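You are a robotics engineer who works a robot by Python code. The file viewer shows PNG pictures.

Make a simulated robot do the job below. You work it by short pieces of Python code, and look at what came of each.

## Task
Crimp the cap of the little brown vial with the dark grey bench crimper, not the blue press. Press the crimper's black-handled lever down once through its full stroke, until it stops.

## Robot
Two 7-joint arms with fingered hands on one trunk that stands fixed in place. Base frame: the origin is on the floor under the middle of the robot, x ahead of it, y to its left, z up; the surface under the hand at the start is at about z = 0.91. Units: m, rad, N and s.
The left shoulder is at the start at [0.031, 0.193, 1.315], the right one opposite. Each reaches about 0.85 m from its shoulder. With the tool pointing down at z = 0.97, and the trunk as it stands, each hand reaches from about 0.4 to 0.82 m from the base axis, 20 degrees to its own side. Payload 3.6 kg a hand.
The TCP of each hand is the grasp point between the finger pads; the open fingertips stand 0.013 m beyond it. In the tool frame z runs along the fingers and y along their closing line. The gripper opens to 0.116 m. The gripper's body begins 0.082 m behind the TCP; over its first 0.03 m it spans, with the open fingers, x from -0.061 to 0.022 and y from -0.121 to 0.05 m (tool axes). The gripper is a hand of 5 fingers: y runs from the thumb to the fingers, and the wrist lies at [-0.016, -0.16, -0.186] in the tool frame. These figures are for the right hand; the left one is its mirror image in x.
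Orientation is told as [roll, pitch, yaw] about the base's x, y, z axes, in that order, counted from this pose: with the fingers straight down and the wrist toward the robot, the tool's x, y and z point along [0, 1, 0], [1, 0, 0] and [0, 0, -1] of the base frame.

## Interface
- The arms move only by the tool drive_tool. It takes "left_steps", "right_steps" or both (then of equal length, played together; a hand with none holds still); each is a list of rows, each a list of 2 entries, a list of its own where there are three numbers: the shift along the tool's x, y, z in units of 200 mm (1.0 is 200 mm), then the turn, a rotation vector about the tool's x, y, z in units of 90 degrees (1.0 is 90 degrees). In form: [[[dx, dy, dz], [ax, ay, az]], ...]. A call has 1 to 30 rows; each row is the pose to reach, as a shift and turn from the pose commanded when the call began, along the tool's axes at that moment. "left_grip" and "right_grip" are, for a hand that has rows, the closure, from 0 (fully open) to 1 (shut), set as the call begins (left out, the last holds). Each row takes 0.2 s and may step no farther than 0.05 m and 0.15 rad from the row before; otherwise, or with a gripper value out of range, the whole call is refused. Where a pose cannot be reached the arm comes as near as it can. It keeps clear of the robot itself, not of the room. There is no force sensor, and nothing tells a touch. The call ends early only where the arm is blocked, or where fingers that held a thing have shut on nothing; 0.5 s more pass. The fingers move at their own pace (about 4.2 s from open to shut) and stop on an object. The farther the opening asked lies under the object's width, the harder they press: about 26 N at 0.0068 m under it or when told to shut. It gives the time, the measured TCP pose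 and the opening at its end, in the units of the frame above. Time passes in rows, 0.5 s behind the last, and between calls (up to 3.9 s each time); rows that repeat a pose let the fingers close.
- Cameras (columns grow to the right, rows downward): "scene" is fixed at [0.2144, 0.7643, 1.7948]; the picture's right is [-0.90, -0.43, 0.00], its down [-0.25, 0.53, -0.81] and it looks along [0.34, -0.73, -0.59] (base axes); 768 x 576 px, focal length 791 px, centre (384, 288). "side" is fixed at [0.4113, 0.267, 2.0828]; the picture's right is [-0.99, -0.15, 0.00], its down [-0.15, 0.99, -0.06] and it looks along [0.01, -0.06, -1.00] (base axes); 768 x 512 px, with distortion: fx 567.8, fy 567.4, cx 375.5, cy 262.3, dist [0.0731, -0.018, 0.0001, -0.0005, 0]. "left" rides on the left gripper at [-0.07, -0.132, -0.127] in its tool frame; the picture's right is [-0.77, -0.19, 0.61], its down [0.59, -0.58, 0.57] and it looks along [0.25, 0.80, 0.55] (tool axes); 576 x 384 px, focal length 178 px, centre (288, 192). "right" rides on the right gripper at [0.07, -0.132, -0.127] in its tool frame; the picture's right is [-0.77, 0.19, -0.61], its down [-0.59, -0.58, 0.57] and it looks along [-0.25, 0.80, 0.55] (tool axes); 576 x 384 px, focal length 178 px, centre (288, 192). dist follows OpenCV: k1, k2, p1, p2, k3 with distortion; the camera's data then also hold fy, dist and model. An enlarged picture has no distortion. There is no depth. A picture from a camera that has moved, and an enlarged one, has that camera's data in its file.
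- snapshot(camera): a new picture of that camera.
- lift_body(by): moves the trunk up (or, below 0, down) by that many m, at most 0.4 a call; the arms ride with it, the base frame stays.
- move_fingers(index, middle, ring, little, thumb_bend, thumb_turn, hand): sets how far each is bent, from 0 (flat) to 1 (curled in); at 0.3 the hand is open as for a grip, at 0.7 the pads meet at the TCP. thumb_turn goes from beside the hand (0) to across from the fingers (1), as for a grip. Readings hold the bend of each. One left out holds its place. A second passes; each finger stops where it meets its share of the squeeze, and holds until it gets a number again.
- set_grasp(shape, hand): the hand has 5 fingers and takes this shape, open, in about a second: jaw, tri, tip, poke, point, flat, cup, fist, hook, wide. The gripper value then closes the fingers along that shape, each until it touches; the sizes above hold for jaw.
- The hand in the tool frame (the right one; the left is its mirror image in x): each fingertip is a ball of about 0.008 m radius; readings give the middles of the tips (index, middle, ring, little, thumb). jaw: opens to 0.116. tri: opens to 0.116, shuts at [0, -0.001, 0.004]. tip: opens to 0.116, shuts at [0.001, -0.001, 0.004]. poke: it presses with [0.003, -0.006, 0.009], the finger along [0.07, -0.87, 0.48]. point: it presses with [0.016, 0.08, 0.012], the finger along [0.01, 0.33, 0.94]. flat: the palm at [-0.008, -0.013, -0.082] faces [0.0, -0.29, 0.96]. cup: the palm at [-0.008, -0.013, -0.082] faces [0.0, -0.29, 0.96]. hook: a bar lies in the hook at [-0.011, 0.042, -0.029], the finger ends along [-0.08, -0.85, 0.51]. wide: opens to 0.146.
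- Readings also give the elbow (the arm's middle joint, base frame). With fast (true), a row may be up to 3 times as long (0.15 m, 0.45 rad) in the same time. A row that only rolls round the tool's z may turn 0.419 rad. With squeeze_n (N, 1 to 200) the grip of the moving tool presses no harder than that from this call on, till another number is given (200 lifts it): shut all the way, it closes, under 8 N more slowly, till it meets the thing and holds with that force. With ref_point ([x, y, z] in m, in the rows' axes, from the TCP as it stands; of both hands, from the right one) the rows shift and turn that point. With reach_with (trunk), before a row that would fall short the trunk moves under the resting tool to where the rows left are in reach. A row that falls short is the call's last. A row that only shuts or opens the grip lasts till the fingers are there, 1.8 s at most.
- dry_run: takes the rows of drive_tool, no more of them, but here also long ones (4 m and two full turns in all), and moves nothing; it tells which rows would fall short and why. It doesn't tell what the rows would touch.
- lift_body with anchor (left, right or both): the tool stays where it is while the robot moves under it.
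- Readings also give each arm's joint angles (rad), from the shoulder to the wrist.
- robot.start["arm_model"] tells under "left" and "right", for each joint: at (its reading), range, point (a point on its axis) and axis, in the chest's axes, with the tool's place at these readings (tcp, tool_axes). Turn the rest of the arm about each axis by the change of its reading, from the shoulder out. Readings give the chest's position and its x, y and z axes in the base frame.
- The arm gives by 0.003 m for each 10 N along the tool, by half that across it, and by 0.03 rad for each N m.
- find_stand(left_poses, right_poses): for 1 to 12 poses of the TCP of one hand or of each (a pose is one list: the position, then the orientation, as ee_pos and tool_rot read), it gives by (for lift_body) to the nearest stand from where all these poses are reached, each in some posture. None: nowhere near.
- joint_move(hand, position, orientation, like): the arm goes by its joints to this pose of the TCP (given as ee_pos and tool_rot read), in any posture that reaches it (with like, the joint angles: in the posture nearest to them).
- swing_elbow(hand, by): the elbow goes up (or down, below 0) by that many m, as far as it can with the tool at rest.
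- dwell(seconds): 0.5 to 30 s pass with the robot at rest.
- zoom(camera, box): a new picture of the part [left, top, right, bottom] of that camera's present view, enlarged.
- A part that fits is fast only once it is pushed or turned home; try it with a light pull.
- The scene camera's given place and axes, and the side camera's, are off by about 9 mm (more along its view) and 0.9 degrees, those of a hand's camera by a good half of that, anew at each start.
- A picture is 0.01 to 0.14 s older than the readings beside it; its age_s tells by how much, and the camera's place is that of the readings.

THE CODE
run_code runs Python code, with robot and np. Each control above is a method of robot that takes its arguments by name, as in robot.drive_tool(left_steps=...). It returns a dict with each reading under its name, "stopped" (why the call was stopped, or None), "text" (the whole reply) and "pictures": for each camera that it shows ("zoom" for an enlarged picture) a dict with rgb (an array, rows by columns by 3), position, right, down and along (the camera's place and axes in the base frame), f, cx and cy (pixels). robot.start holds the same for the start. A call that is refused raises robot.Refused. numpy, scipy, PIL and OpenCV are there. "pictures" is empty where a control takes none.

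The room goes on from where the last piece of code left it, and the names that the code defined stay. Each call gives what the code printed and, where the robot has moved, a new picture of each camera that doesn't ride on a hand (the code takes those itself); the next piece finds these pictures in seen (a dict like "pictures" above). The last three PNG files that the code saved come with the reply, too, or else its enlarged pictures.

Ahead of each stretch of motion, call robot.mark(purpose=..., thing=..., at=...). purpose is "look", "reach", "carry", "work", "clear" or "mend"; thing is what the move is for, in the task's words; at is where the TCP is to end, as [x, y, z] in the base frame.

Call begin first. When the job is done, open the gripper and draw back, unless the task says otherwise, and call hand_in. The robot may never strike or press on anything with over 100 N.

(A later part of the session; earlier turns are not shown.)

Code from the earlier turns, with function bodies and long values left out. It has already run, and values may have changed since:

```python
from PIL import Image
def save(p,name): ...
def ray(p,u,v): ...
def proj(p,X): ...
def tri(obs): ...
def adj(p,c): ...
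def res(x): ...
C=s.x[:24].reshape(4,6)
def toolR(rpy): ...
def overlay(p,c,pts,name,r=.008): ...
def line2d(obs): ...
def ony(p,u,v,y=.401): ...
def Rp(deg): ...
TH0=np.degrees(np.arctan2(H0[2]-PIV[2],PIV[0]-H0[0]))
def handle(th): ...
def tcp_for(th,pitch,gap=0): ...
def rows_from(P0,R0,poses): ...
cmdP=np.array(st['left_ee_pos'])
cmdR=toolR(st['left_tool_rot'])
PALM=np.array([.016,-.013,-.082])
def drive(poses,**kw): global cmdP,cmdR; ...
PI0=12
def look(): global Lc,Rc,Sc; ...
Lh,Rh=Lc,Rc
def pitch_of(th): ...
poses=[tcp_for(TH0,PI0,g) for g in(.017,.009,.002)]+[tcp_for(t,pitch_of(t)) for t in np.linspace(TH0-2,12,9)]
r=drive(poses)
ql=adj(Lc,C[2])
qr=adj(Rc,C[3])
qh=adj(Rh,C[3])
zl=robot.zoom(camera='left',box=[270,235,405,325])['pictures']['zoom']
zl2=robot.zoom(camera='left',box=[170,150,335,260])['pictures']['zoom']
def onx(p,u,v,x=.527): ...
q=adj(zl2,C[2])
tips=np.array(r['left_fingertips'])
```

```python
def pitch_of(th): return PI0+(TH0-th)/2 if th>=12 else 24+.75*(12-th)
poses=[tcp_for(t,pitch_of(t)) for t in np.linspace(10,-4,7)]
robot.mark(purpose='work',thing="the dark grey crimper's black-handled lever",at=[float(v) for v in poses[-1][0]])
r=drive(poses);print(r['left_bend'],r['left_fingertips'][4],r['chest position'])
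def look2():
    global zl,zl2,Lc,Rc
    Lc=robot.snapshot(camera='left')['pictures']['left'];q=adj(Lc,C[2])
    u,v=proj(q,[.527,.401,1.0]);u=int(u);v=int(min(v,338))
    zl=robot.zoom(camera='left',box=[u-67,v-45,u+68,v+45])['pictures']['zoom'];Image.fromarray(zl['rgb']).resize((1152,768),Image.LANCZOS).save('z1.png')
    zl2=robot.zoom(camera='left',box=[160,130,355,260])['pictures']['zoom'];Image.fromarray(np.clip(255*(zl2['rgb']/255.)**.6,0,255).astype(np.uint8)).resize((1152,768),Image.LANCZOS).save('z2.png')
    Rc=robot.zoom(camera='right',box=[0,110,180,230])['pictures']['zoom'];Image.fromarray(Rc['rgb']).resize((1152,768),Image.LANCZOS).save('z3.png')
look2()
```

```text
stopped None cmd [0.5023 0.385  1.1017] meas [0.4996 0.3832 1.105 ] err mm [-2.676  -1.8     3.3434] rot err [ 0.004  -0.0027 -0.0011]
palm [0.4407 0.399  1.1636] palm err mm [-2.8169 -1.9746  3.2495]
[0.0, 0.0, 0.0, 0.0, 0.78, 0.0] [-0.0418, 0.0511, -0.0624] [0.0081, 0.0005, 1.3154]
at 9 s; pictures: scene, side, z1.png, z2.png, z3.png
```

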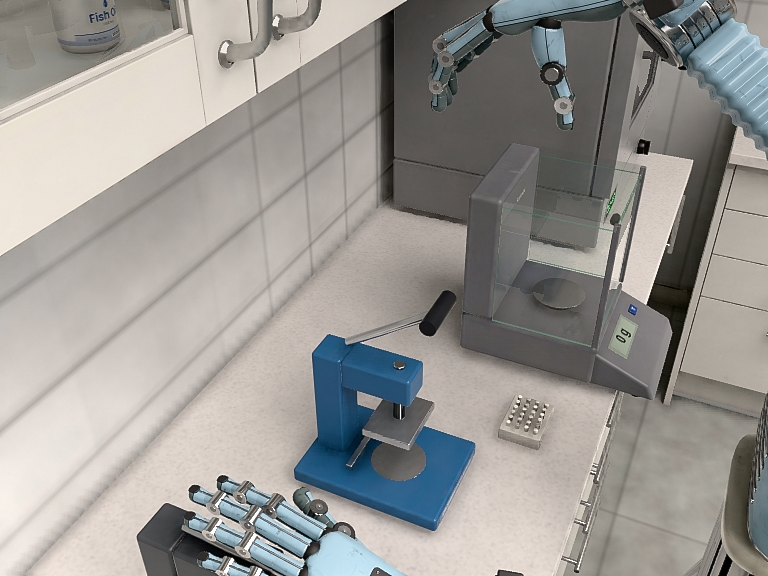

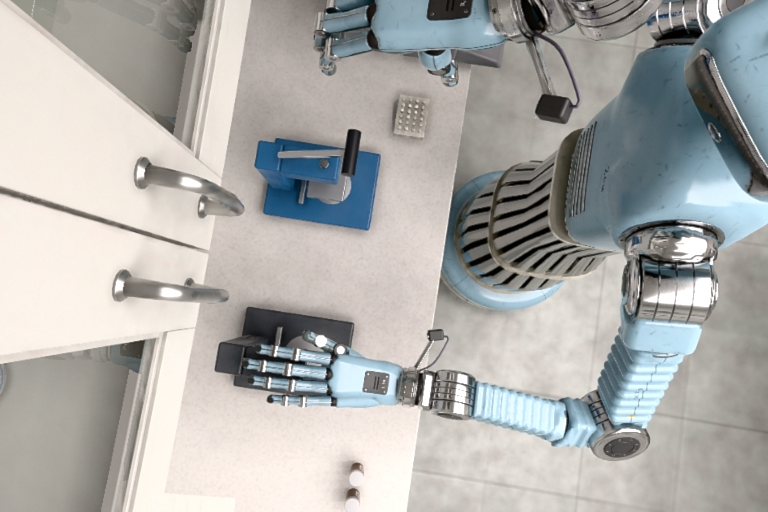

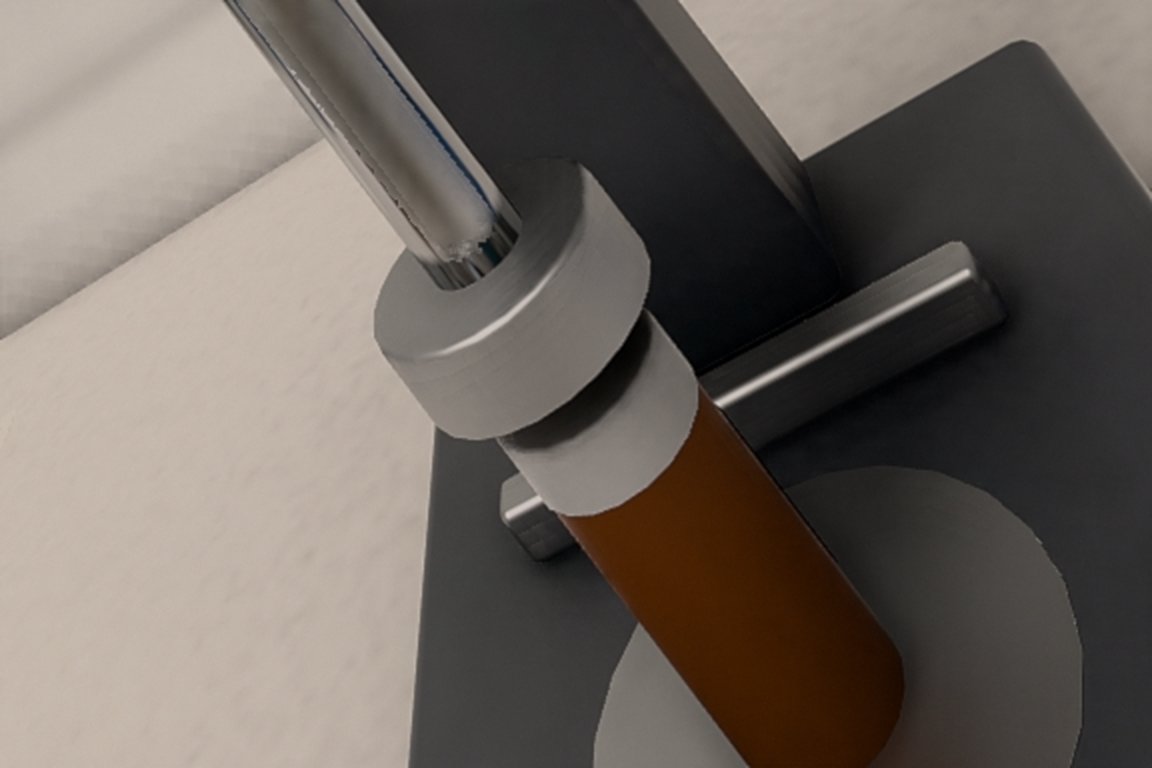

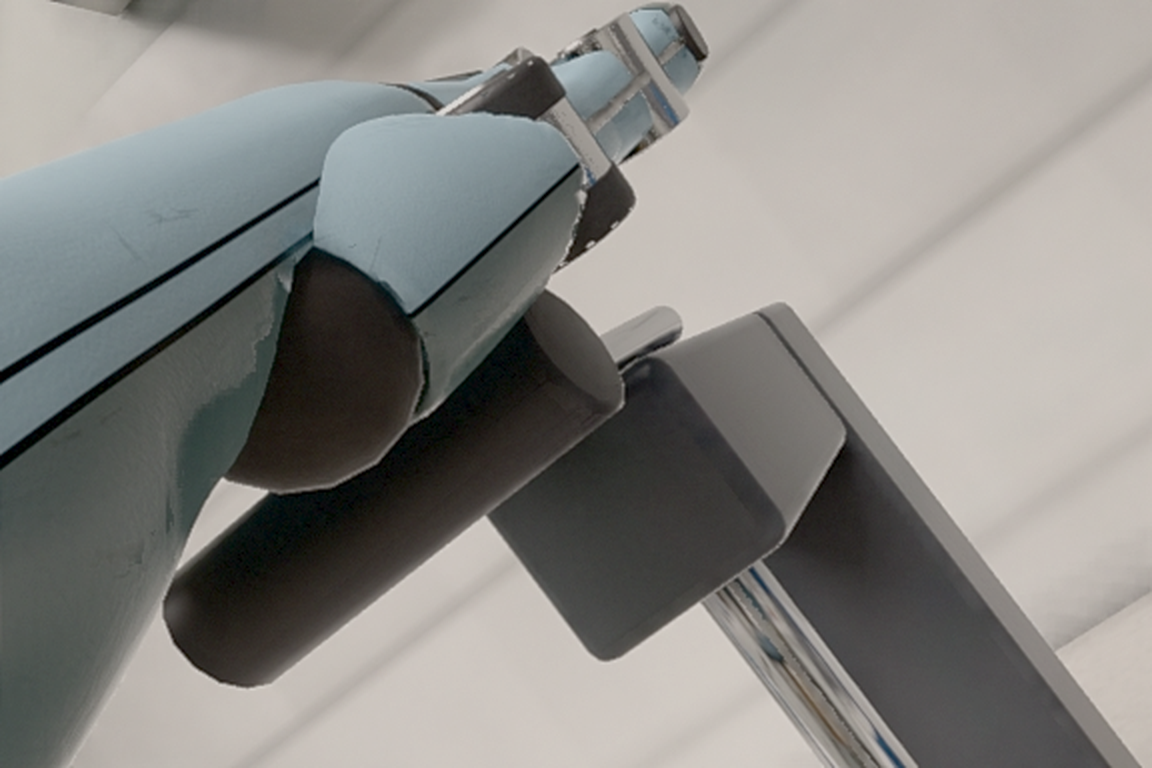

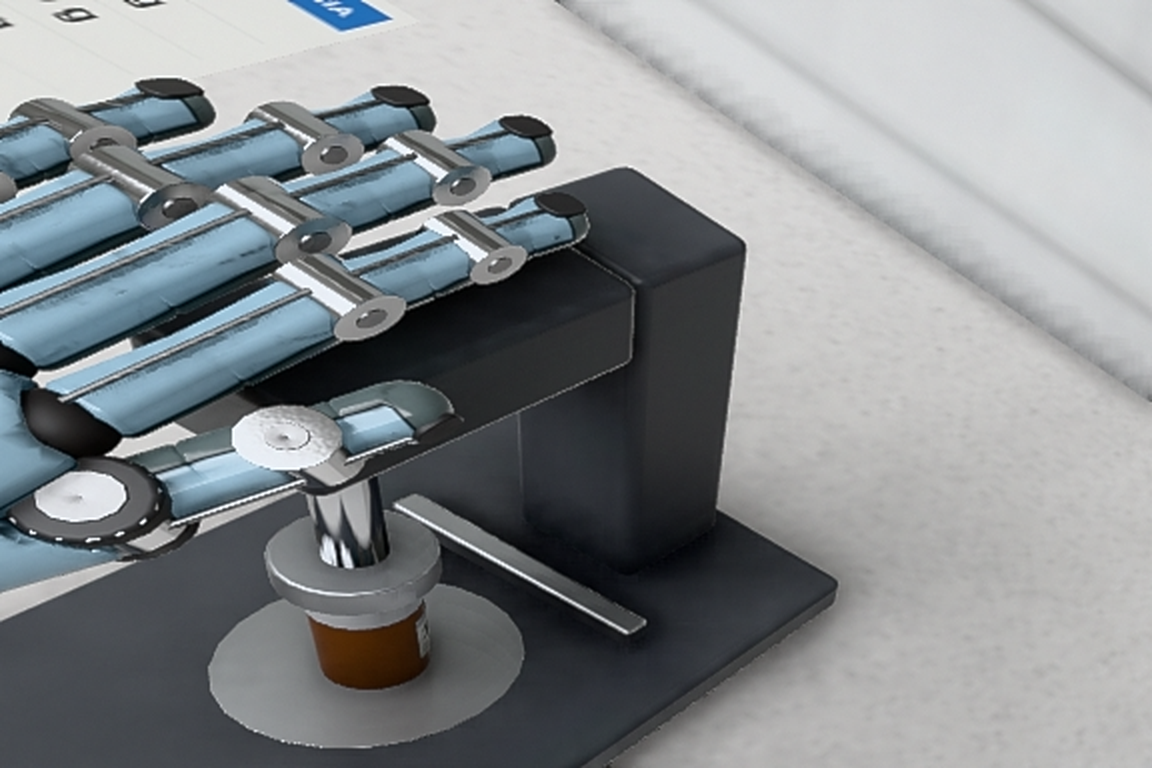

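```python
q=adj(zl,C[2])
for n,uv in dict(headtop=(478,259),headbot=(541,338),cap=(581,385)).items():print(n,onx(q,uv[0]/2,uv[1]/2))
print('hR',ony(adj(zl2,C[2]),574/2,350/2,.367),'head top (right cam)',ony(adj(Rc,C[3]),352/2,552/2))
```

```text
headtop [0.527  0.4012 1.0239]
headbot [0.527  0.4009 1.0092]
cap [0.527  0.4004 1.0003]
hR [0.4525 0.367  1.1492] head top (right cam) [0.5271 0.401  1.0277]
at 9 s; pictures: none, as the robot has not moved
```

```python
poses=[tcp_for(t,pitch_of(t)) for t in np.linspace(-5.4,-11,5)]
robot.mark(purpose='work',thing="the dark grey crimper's black-handled lever",at=[float(v) for v in poses[-1][0]])
r=drive(poses);print(r['left_bend'],r['left_fingertips'][4],r['chest position'])
look2()
```

```text
stopped None cmd [0.509  0.385  1.0877] meas [0.5061 0.3827 1.0931] err mm [-2.8864 -2.3     5.3509] rot err [ 0.0023 -0.0021  0.002 ]
palm [0.4421 0.3985 1.1461] palm err mm [-3.0267 -2.5461  5.2555]
[0.0, 0.0, 0.0, 0.0, 0.7, 0.0] [-0.0406, 0.0516, -0.0613] [0.0082, -0.0014, 1.316]
at 10 s; pictures: scene, side, z1.png, z2.png, z3.png
```

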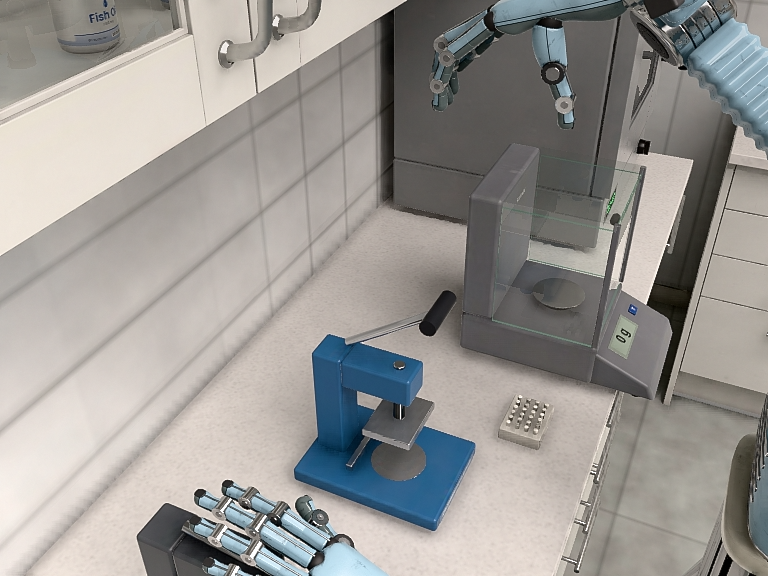

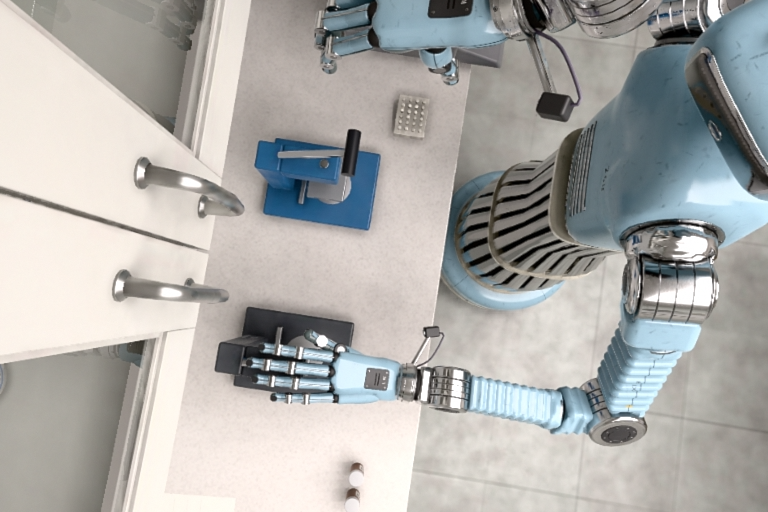

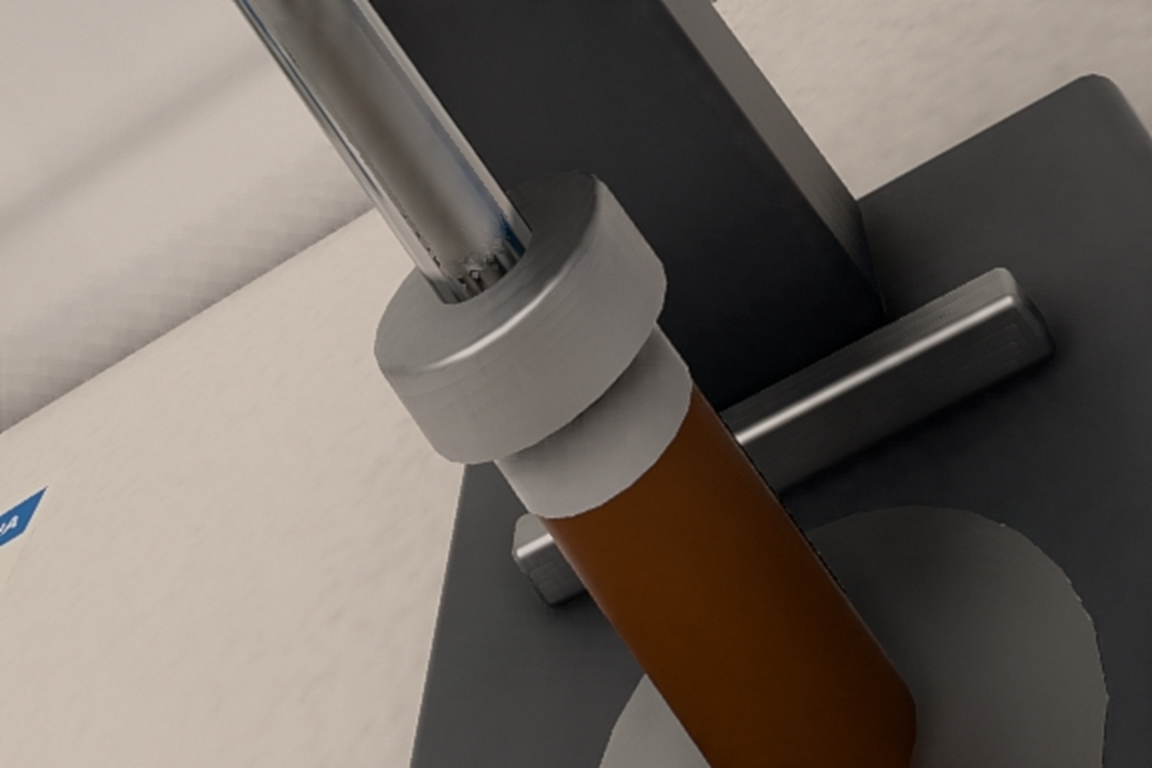

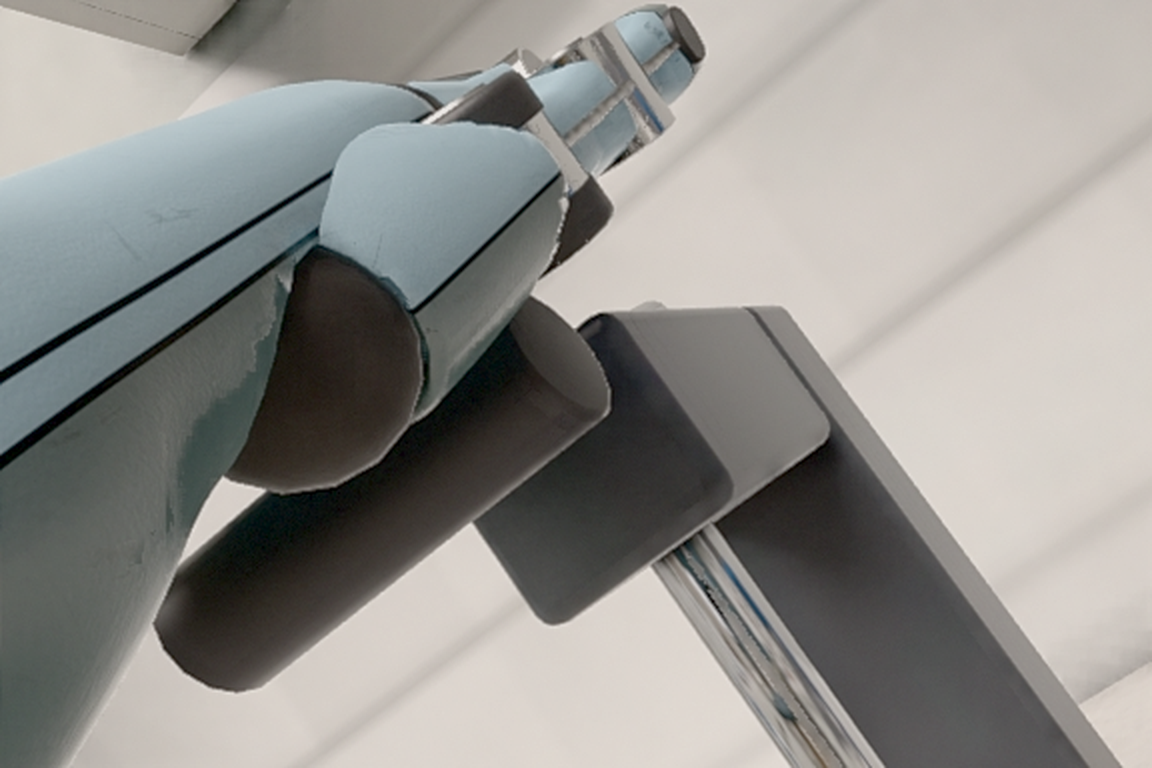

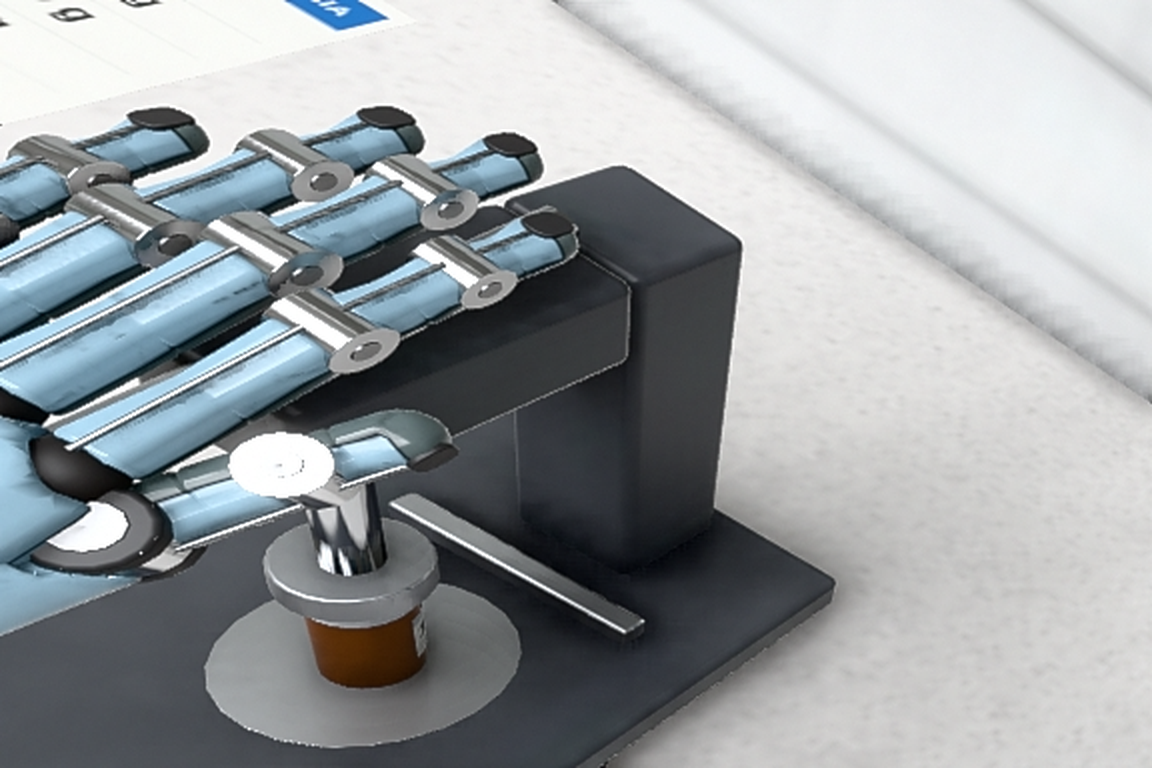

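```python
q=adj(zl,C[2])
for n,uv in dict(headtop=(485,272),headbot=(553,358)).items():print(n,onx(q,uv[0]/2,uv[1]/2))
print('hR',ony(adj(zl2,C[2]),559/2,355/2,.367))
prev=(zl,zl2,Rc)
poses=[tcp_for(t,pitch_of(-11)+.4*(-11-t)) for t in np.linspace(-11.75,-14,4)]
robot.mark(purpose='work',thing="the dark grey crimper's black-handled lever",at=[float(v) for v in poses[-1][0]])
r=drive(poses);print(r['left_bend'],r['left_fingertips'][4],r['chest position'])
look2()
```

```text
headtop [0.527  0.4017 1.0189]
headbot [0.527  0.4008 1.0045]
hR [0.4534 0.367  1.1332]
stopped None cmd [0.5117 0.385  1.0809] meas [0.5076 0.3826 1.0874] err mm [-4.0681 -2.4     6.4866] rot err [0.0015 0.0029 0.0003]
palm [0.4428 0.3985 1.1393] palm err mm [-3.9237 -2.4992  6.6978]
[0.0, 0.0, 0.0, 0.0, 0.76, 0.0] [-0.0406, 0.0516, -0.0613] [0.007, -0.0008, 1.3153]
at 11 s; pictures: scene, side, z1.png, z2.png, z3.png
```

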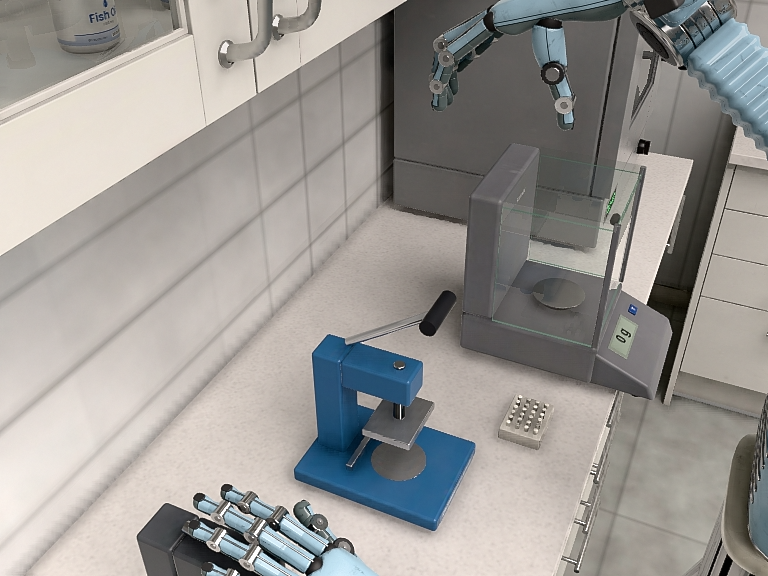

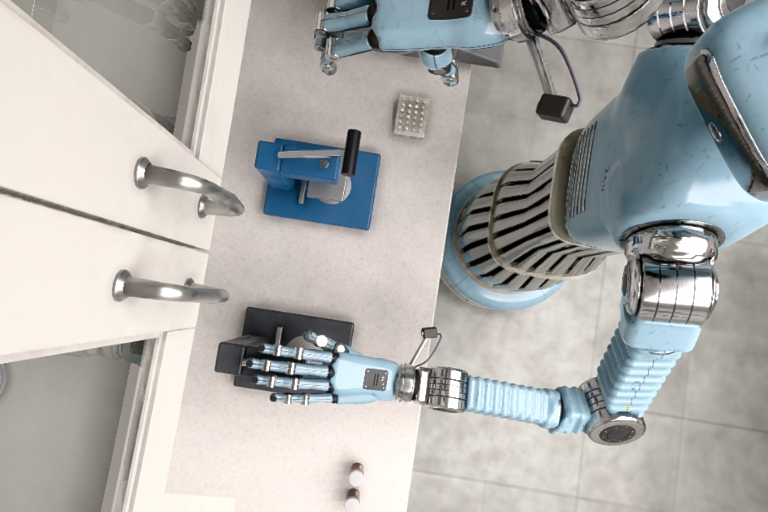

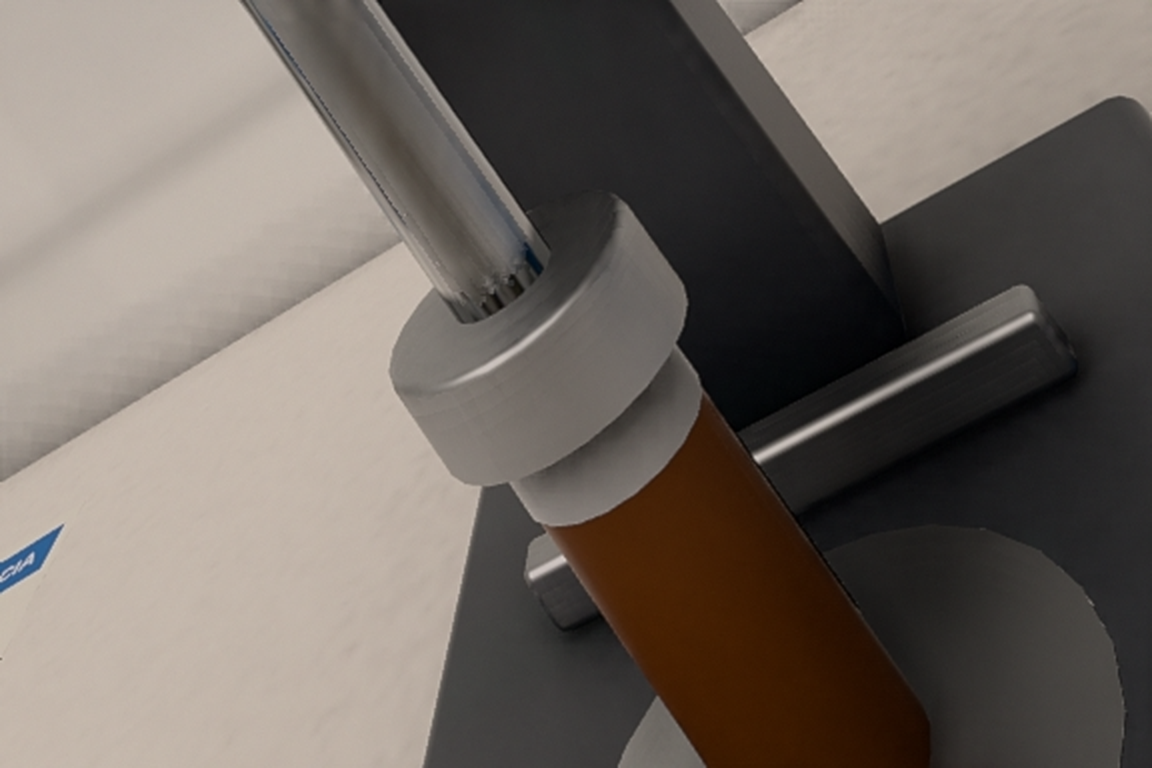

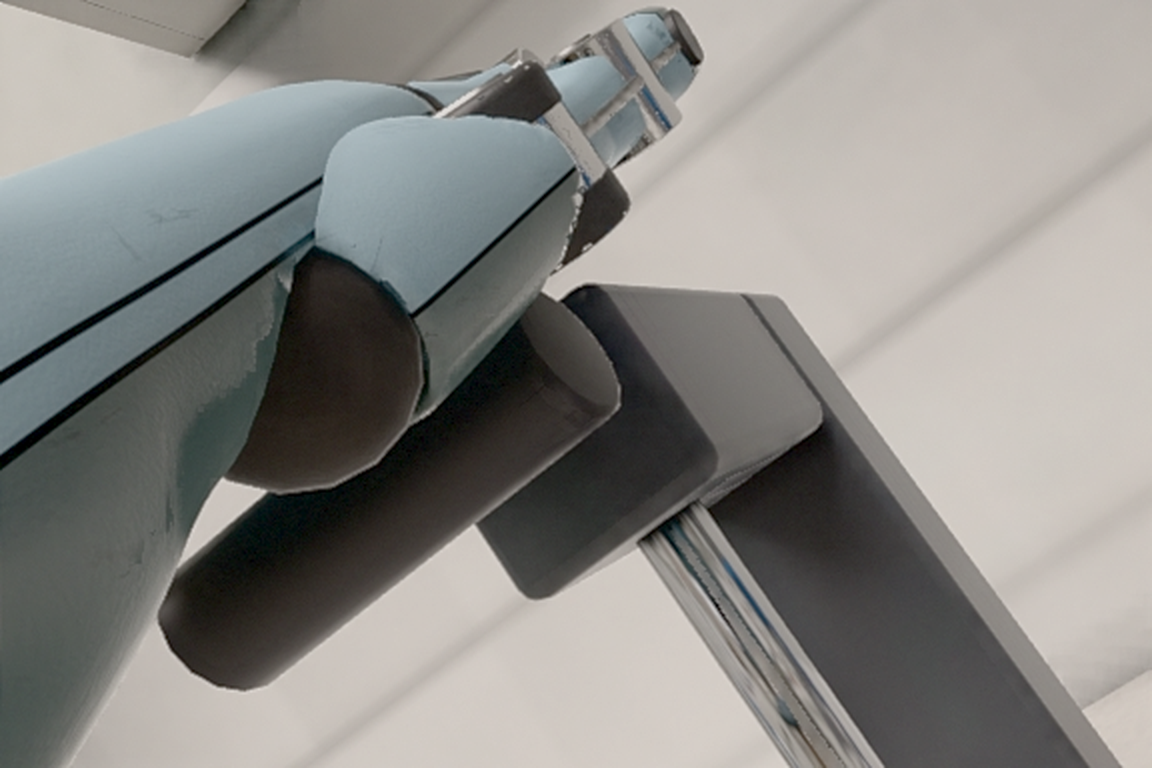

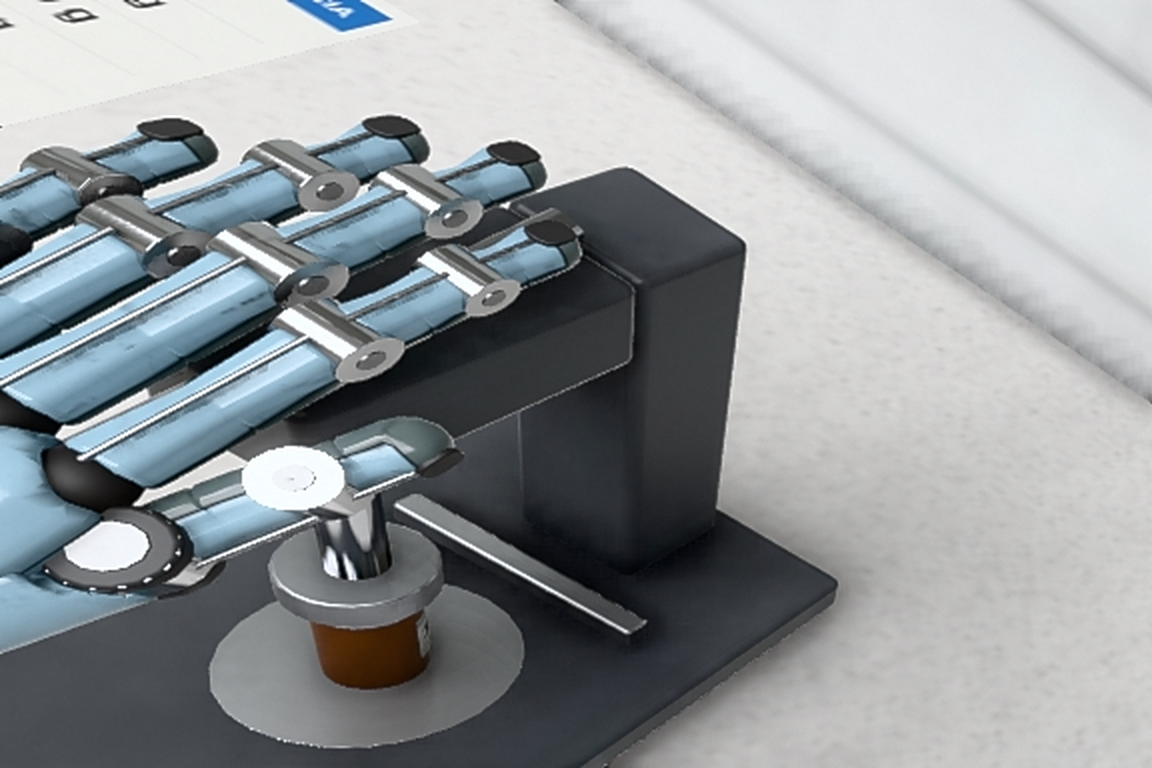

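```python
q=adj(zl,C[2])
for n,uv in dict(headtop=(503,292),headbot=(572,381)).items():print(n,onx(q,uv[0]/2,uv[1]/2))
print('hR',ony(adj(zl2,C[2]),570/2,355/2,.367))
prev=(zl,zl2,Rc)
poses=[tcp_for(t,pitch_of(-11)+.4*(-11-t)) for t in np.linspace(-14.75,-17,4)]
robot.mark(purpose='work',thing="the dark grey crimper's black-handled lever",at=[float(v) for v in poses[-1][0]])
r=drive(poses);print(r['left_bend'],r['left_fingertips'][4],r['chest position'])
look2()
```

```text
headtop [0.527  0.4019 1.015 ]
headbot [0.527  0.401  1.0006]
hR [0.4532 0.367  1.1241]
stopped None cmd [0.5147 0.385  1.0742] meas [0.5088 0.3814 1.0872] err mm [-5.9441 -3.6    12.9991] rot err [-0.0058  0.0088 -0.0055]
palm [0.4433 0.3981 1.138 ] palm err mm [-5.4072 -2.9445 13.485 ]
[0.0, 0.0, 0.0, 0.0, 0.76, 0.0] [-0.0396, 0.0504, -0.0624] [0.0067, -0.0009, 1.3165]
at 13 s; pictures: scene, side, z1.png, z2.png, z3.png
```

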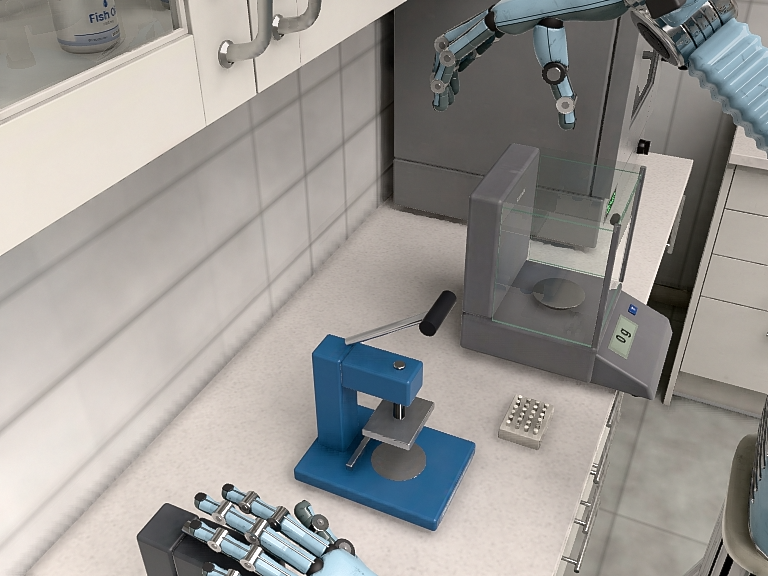

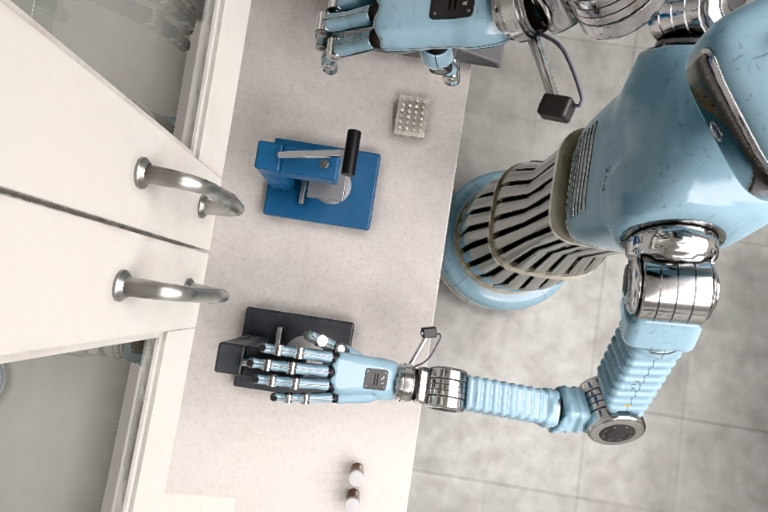

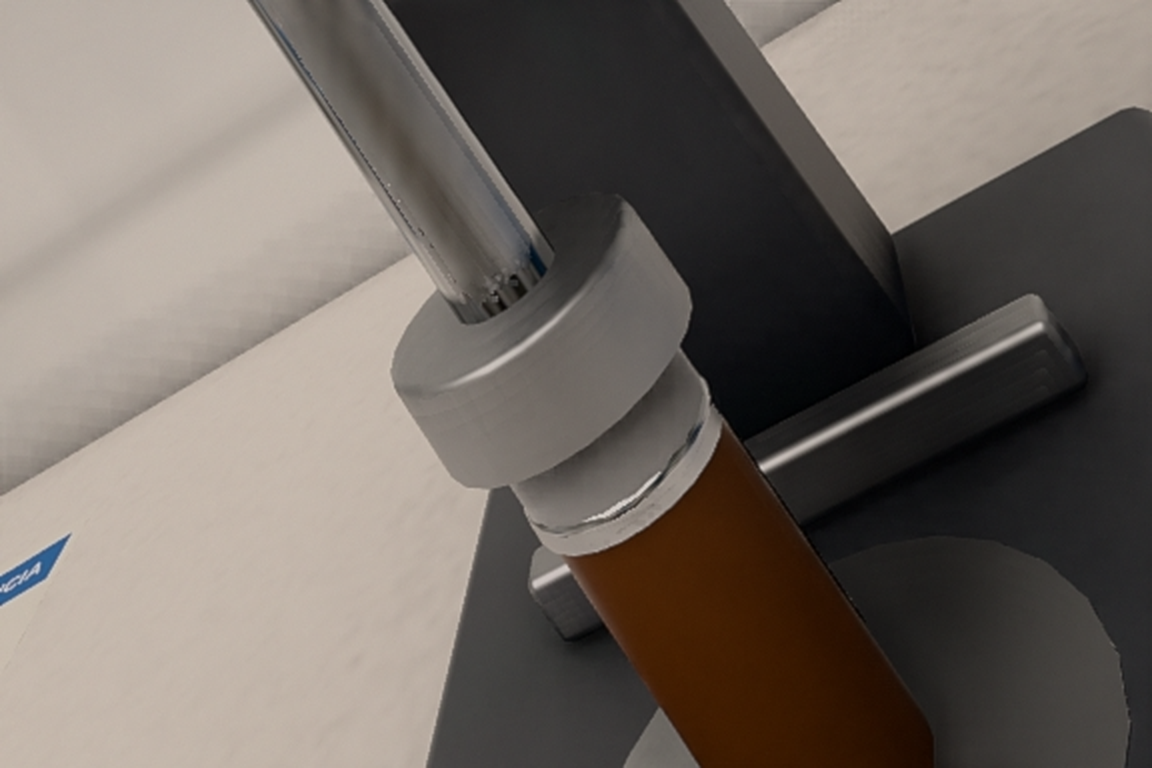

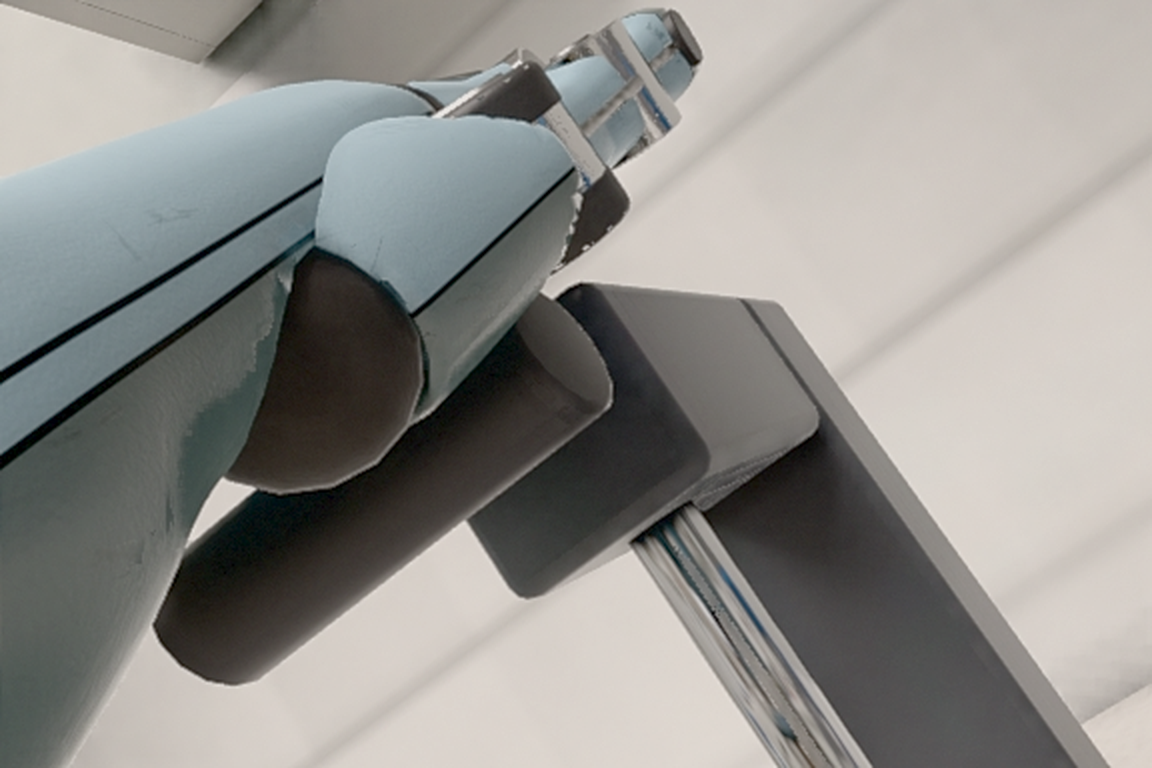

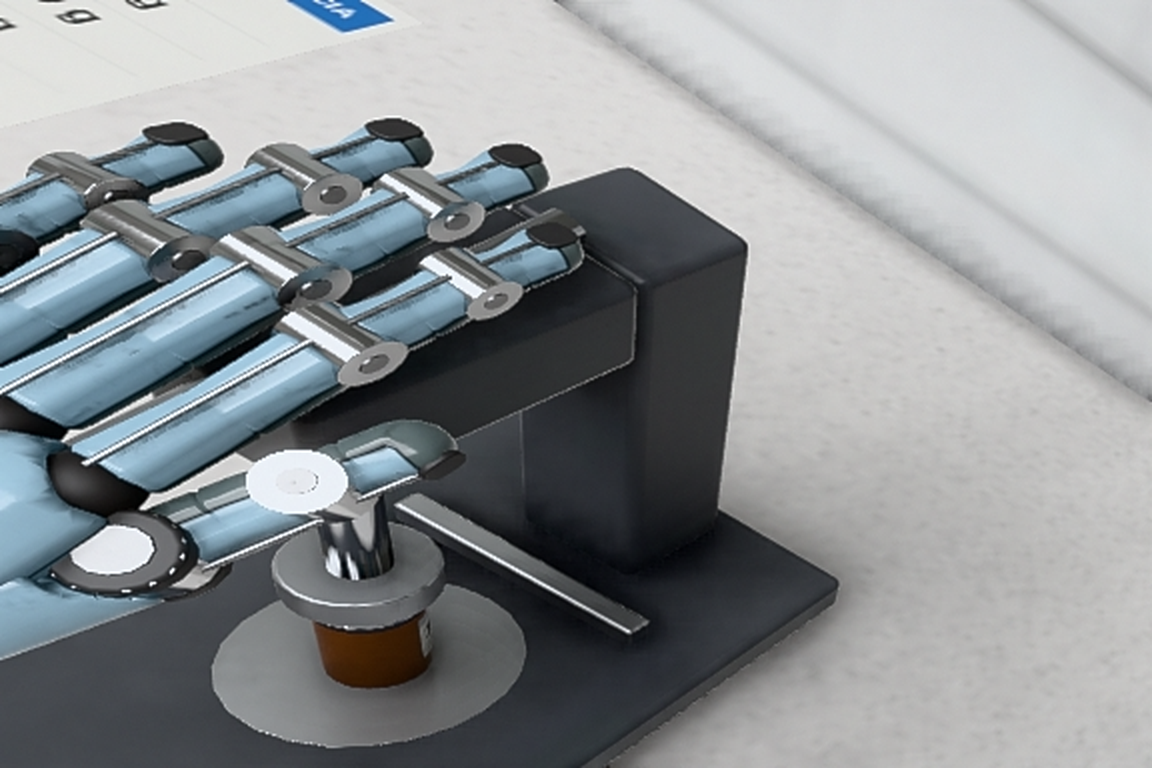

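```python
def pit(t): return pitch_of(t) if t>=-11 else pitch_of(-11)+.4*(-11-t)
ths=[-15.5,-13,-10]+list(np.linspace(-6.5,TH0,12))
poses=[tcp_for(t,pit(t)) for t in ths]
a=poses[-1][0]+poses[-1][1]@PALM;b=a+np.array([.01,0,.075]);c=np.array([.345,.415,1.40])
N=12
for i in range(1,N+1):
    u=i/N;t=.9*u+1.2*u*u-1.1*u**3
    pm=(1-t)**2*a+2*t*(1-t)*b+t*t*c;R=Rp(PI0);poses.append((pm-R@PALM,R))
d=robot.dry_run(left_steps=rows_from(cmdP,cmdR,poses));print(d['text'])
assert 'every row is in reach' in d['text']
robot.mark(purpose='clear',thing="the dark grey crimper's black-handled lever",at=[float(v) for v in poses[-1][0]])
r=drive(poses);print(r['text'])
Lc=robot.snapshot(camera='left')['pictures']['left'];Image.fromarray(Lc['rgb']).resize((1152,768),Image.LANCZOS).save('z1.png')
e1=robot.zoom(camera='right',box=[5,152,113,224])['pictures']['zoom'];Image.fromarray(e1['rgb']).resize((1152,768),Image.LANCZOS).save('z2.png')
e2=robot.zoom(camera='side',box=[200,290,380,410])['pictures']['zoom'];save(e2,'z3.png')
```

```text
every row is in reach
left fingertips at the last pose, as now bent (base frame): [[0.479, 0.385, 1.381], [0.493, 0.41, 1.38], [0.481, 0.434, 1.381], [0.449, 0.459, 1.386], [0.412, 0.358, 1.394]]
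stopped None cmd [0.3748 0.399  1.3225] meas [0.3739 0.3994 1.3232] err mm [-0.8647  0.4     0.7053] rot err [0.002  0.0004 0.0034]
palm [0.3441 0.4151 1.4007] palm err mm [-0.8846  0.1467  0.7495]
clock: 18.3
left_ee_pos: [0.3739, 0.3994, 1.3232]
left_tool_rot: [0.002, -0.209, 0.003]
left_width: 0.1078
left_shape: flat
left_bend: [0.0, 0.0, 0.0, 0.0, 0.75, 0.0]
left_fingertips: [[-0.0122, 0.114, -0.036], [0.0122, 0.127, -0.0322], [0.0364, 0.1156, -0.0352], [0.0611, 0.0859, -0.0458], [-0.0405, 0.0505, -0.0617]]
left_joint angles: [-0.106, 1.262, 1.038, 2.25, 1.407, -1.515, 0.393]
left_elbow: [0.0228, 0.4972, 1.2395]
right_ee_pos: [0.4317, 0.0171, 1.4762]
right_tool_rot: [0.0, -0.002, 0.0]
right_width: 0.1158
right_shape: jaw
right_bend: [0.3, 0.3, 0.3, 0.3, 0.3, 0.98]
right_fingertips: [[0.009, 0.0657, 0.0048], [-0.0099, 0.0664, 0.0051], [-0.0271, 0.066, -0.0004], [-0.045, 0.0655, -0.0198], [-0.0006, -0.0669, 0.0037]]
right_joint angles: [2.061, 0.747, -0.801, 1.738, 1.358, -2.011, 1.332]
right_elbow: [0.299, -0.2465, 1.5146]
left joints allow a turn about the tool's z of: [1.571, -2.269]
trunk travel left (down, up): [-0.507, 0.255]
chest position: [0.0084, -0.0001, 1.3154]
chest axes: [[0.9996, 0.0, -0.0277], [0.0, 1.0, -0.0003], [0.0277, 0.0003, 0.9996]]
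at 18 s; pictures: scene, side, z1.png, z2.png, z3.png
```

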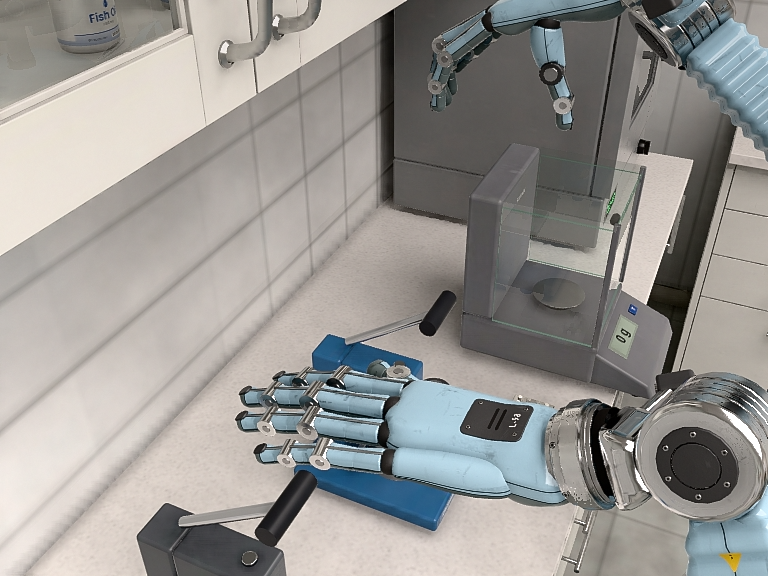

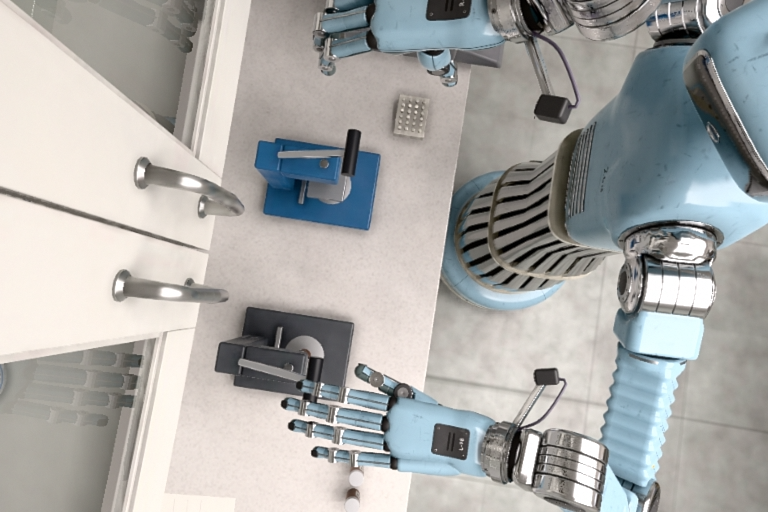

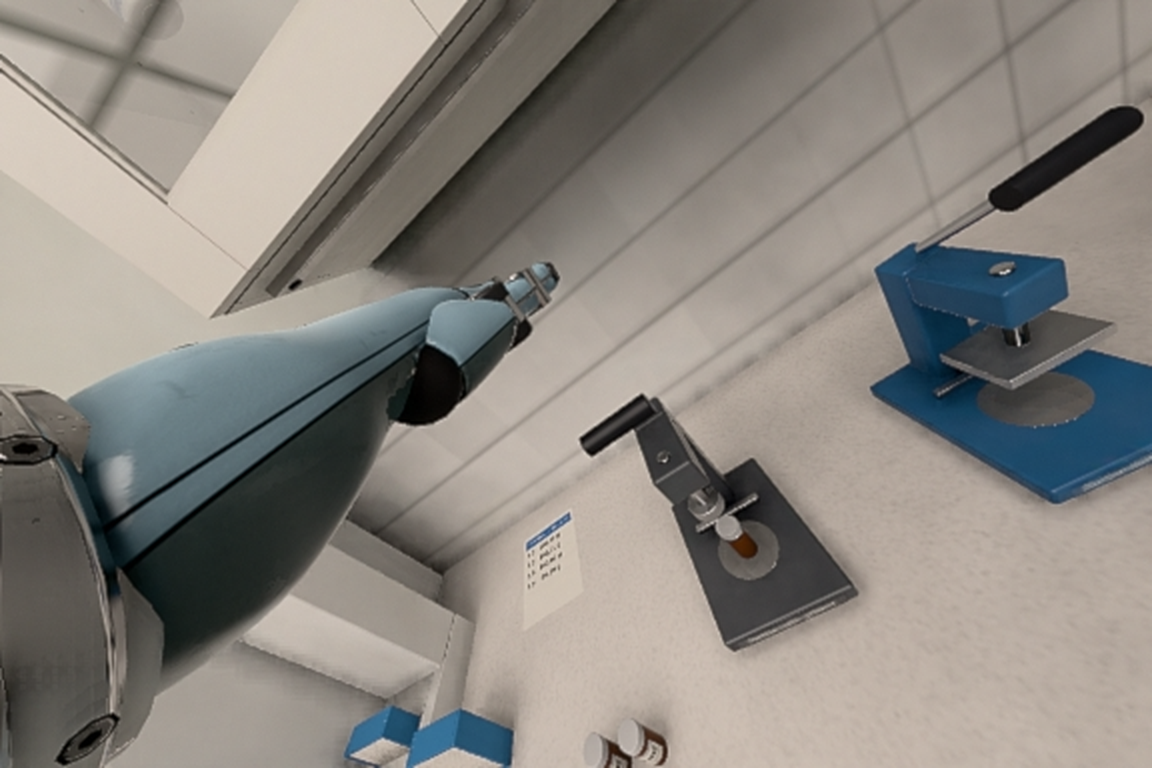

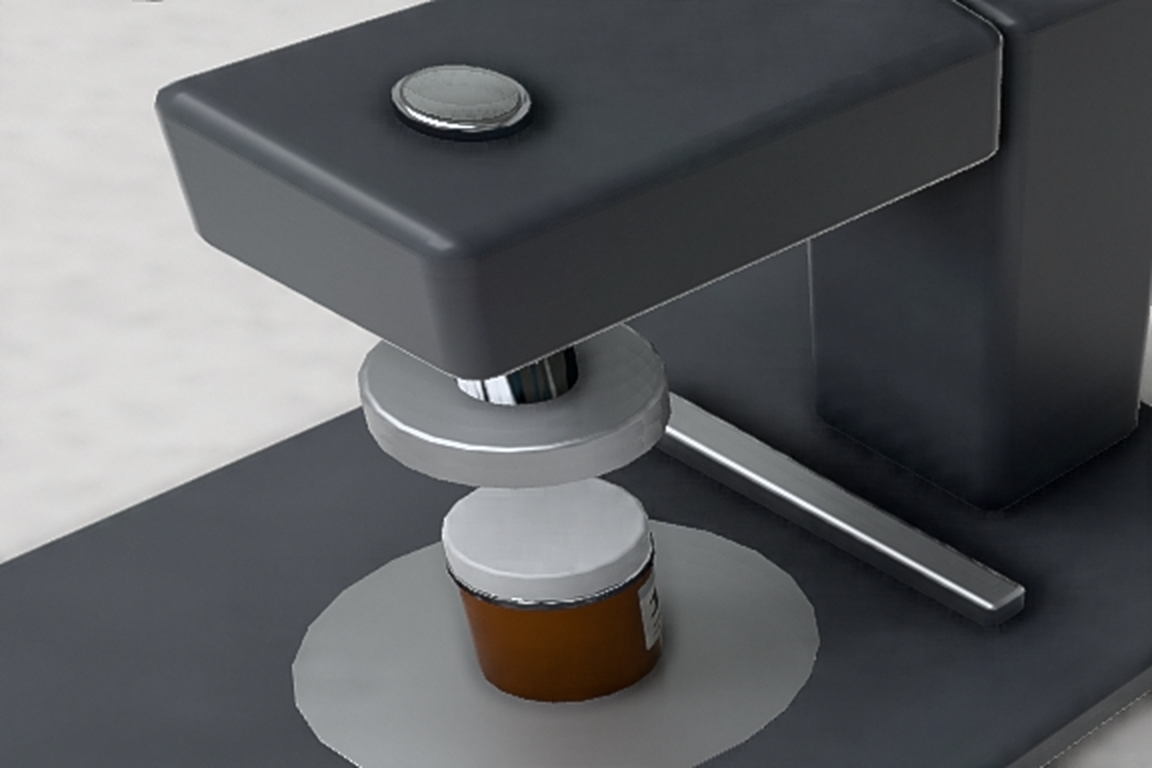

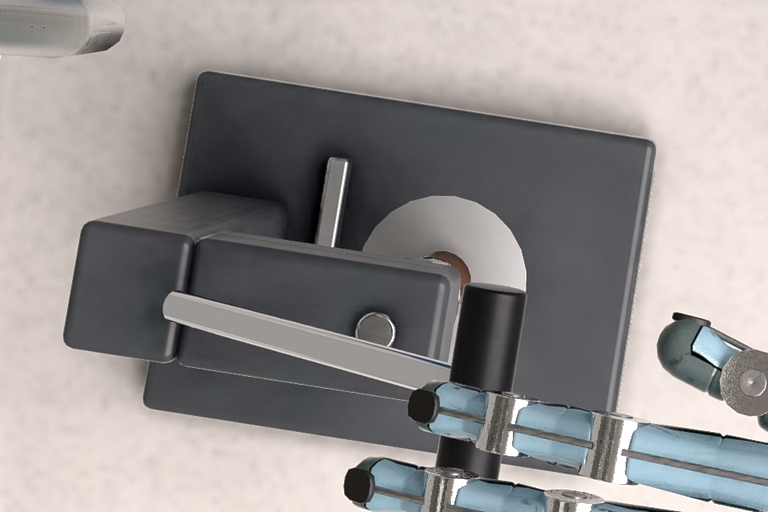

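Request:
hand_in()

```text
Handed in.
```

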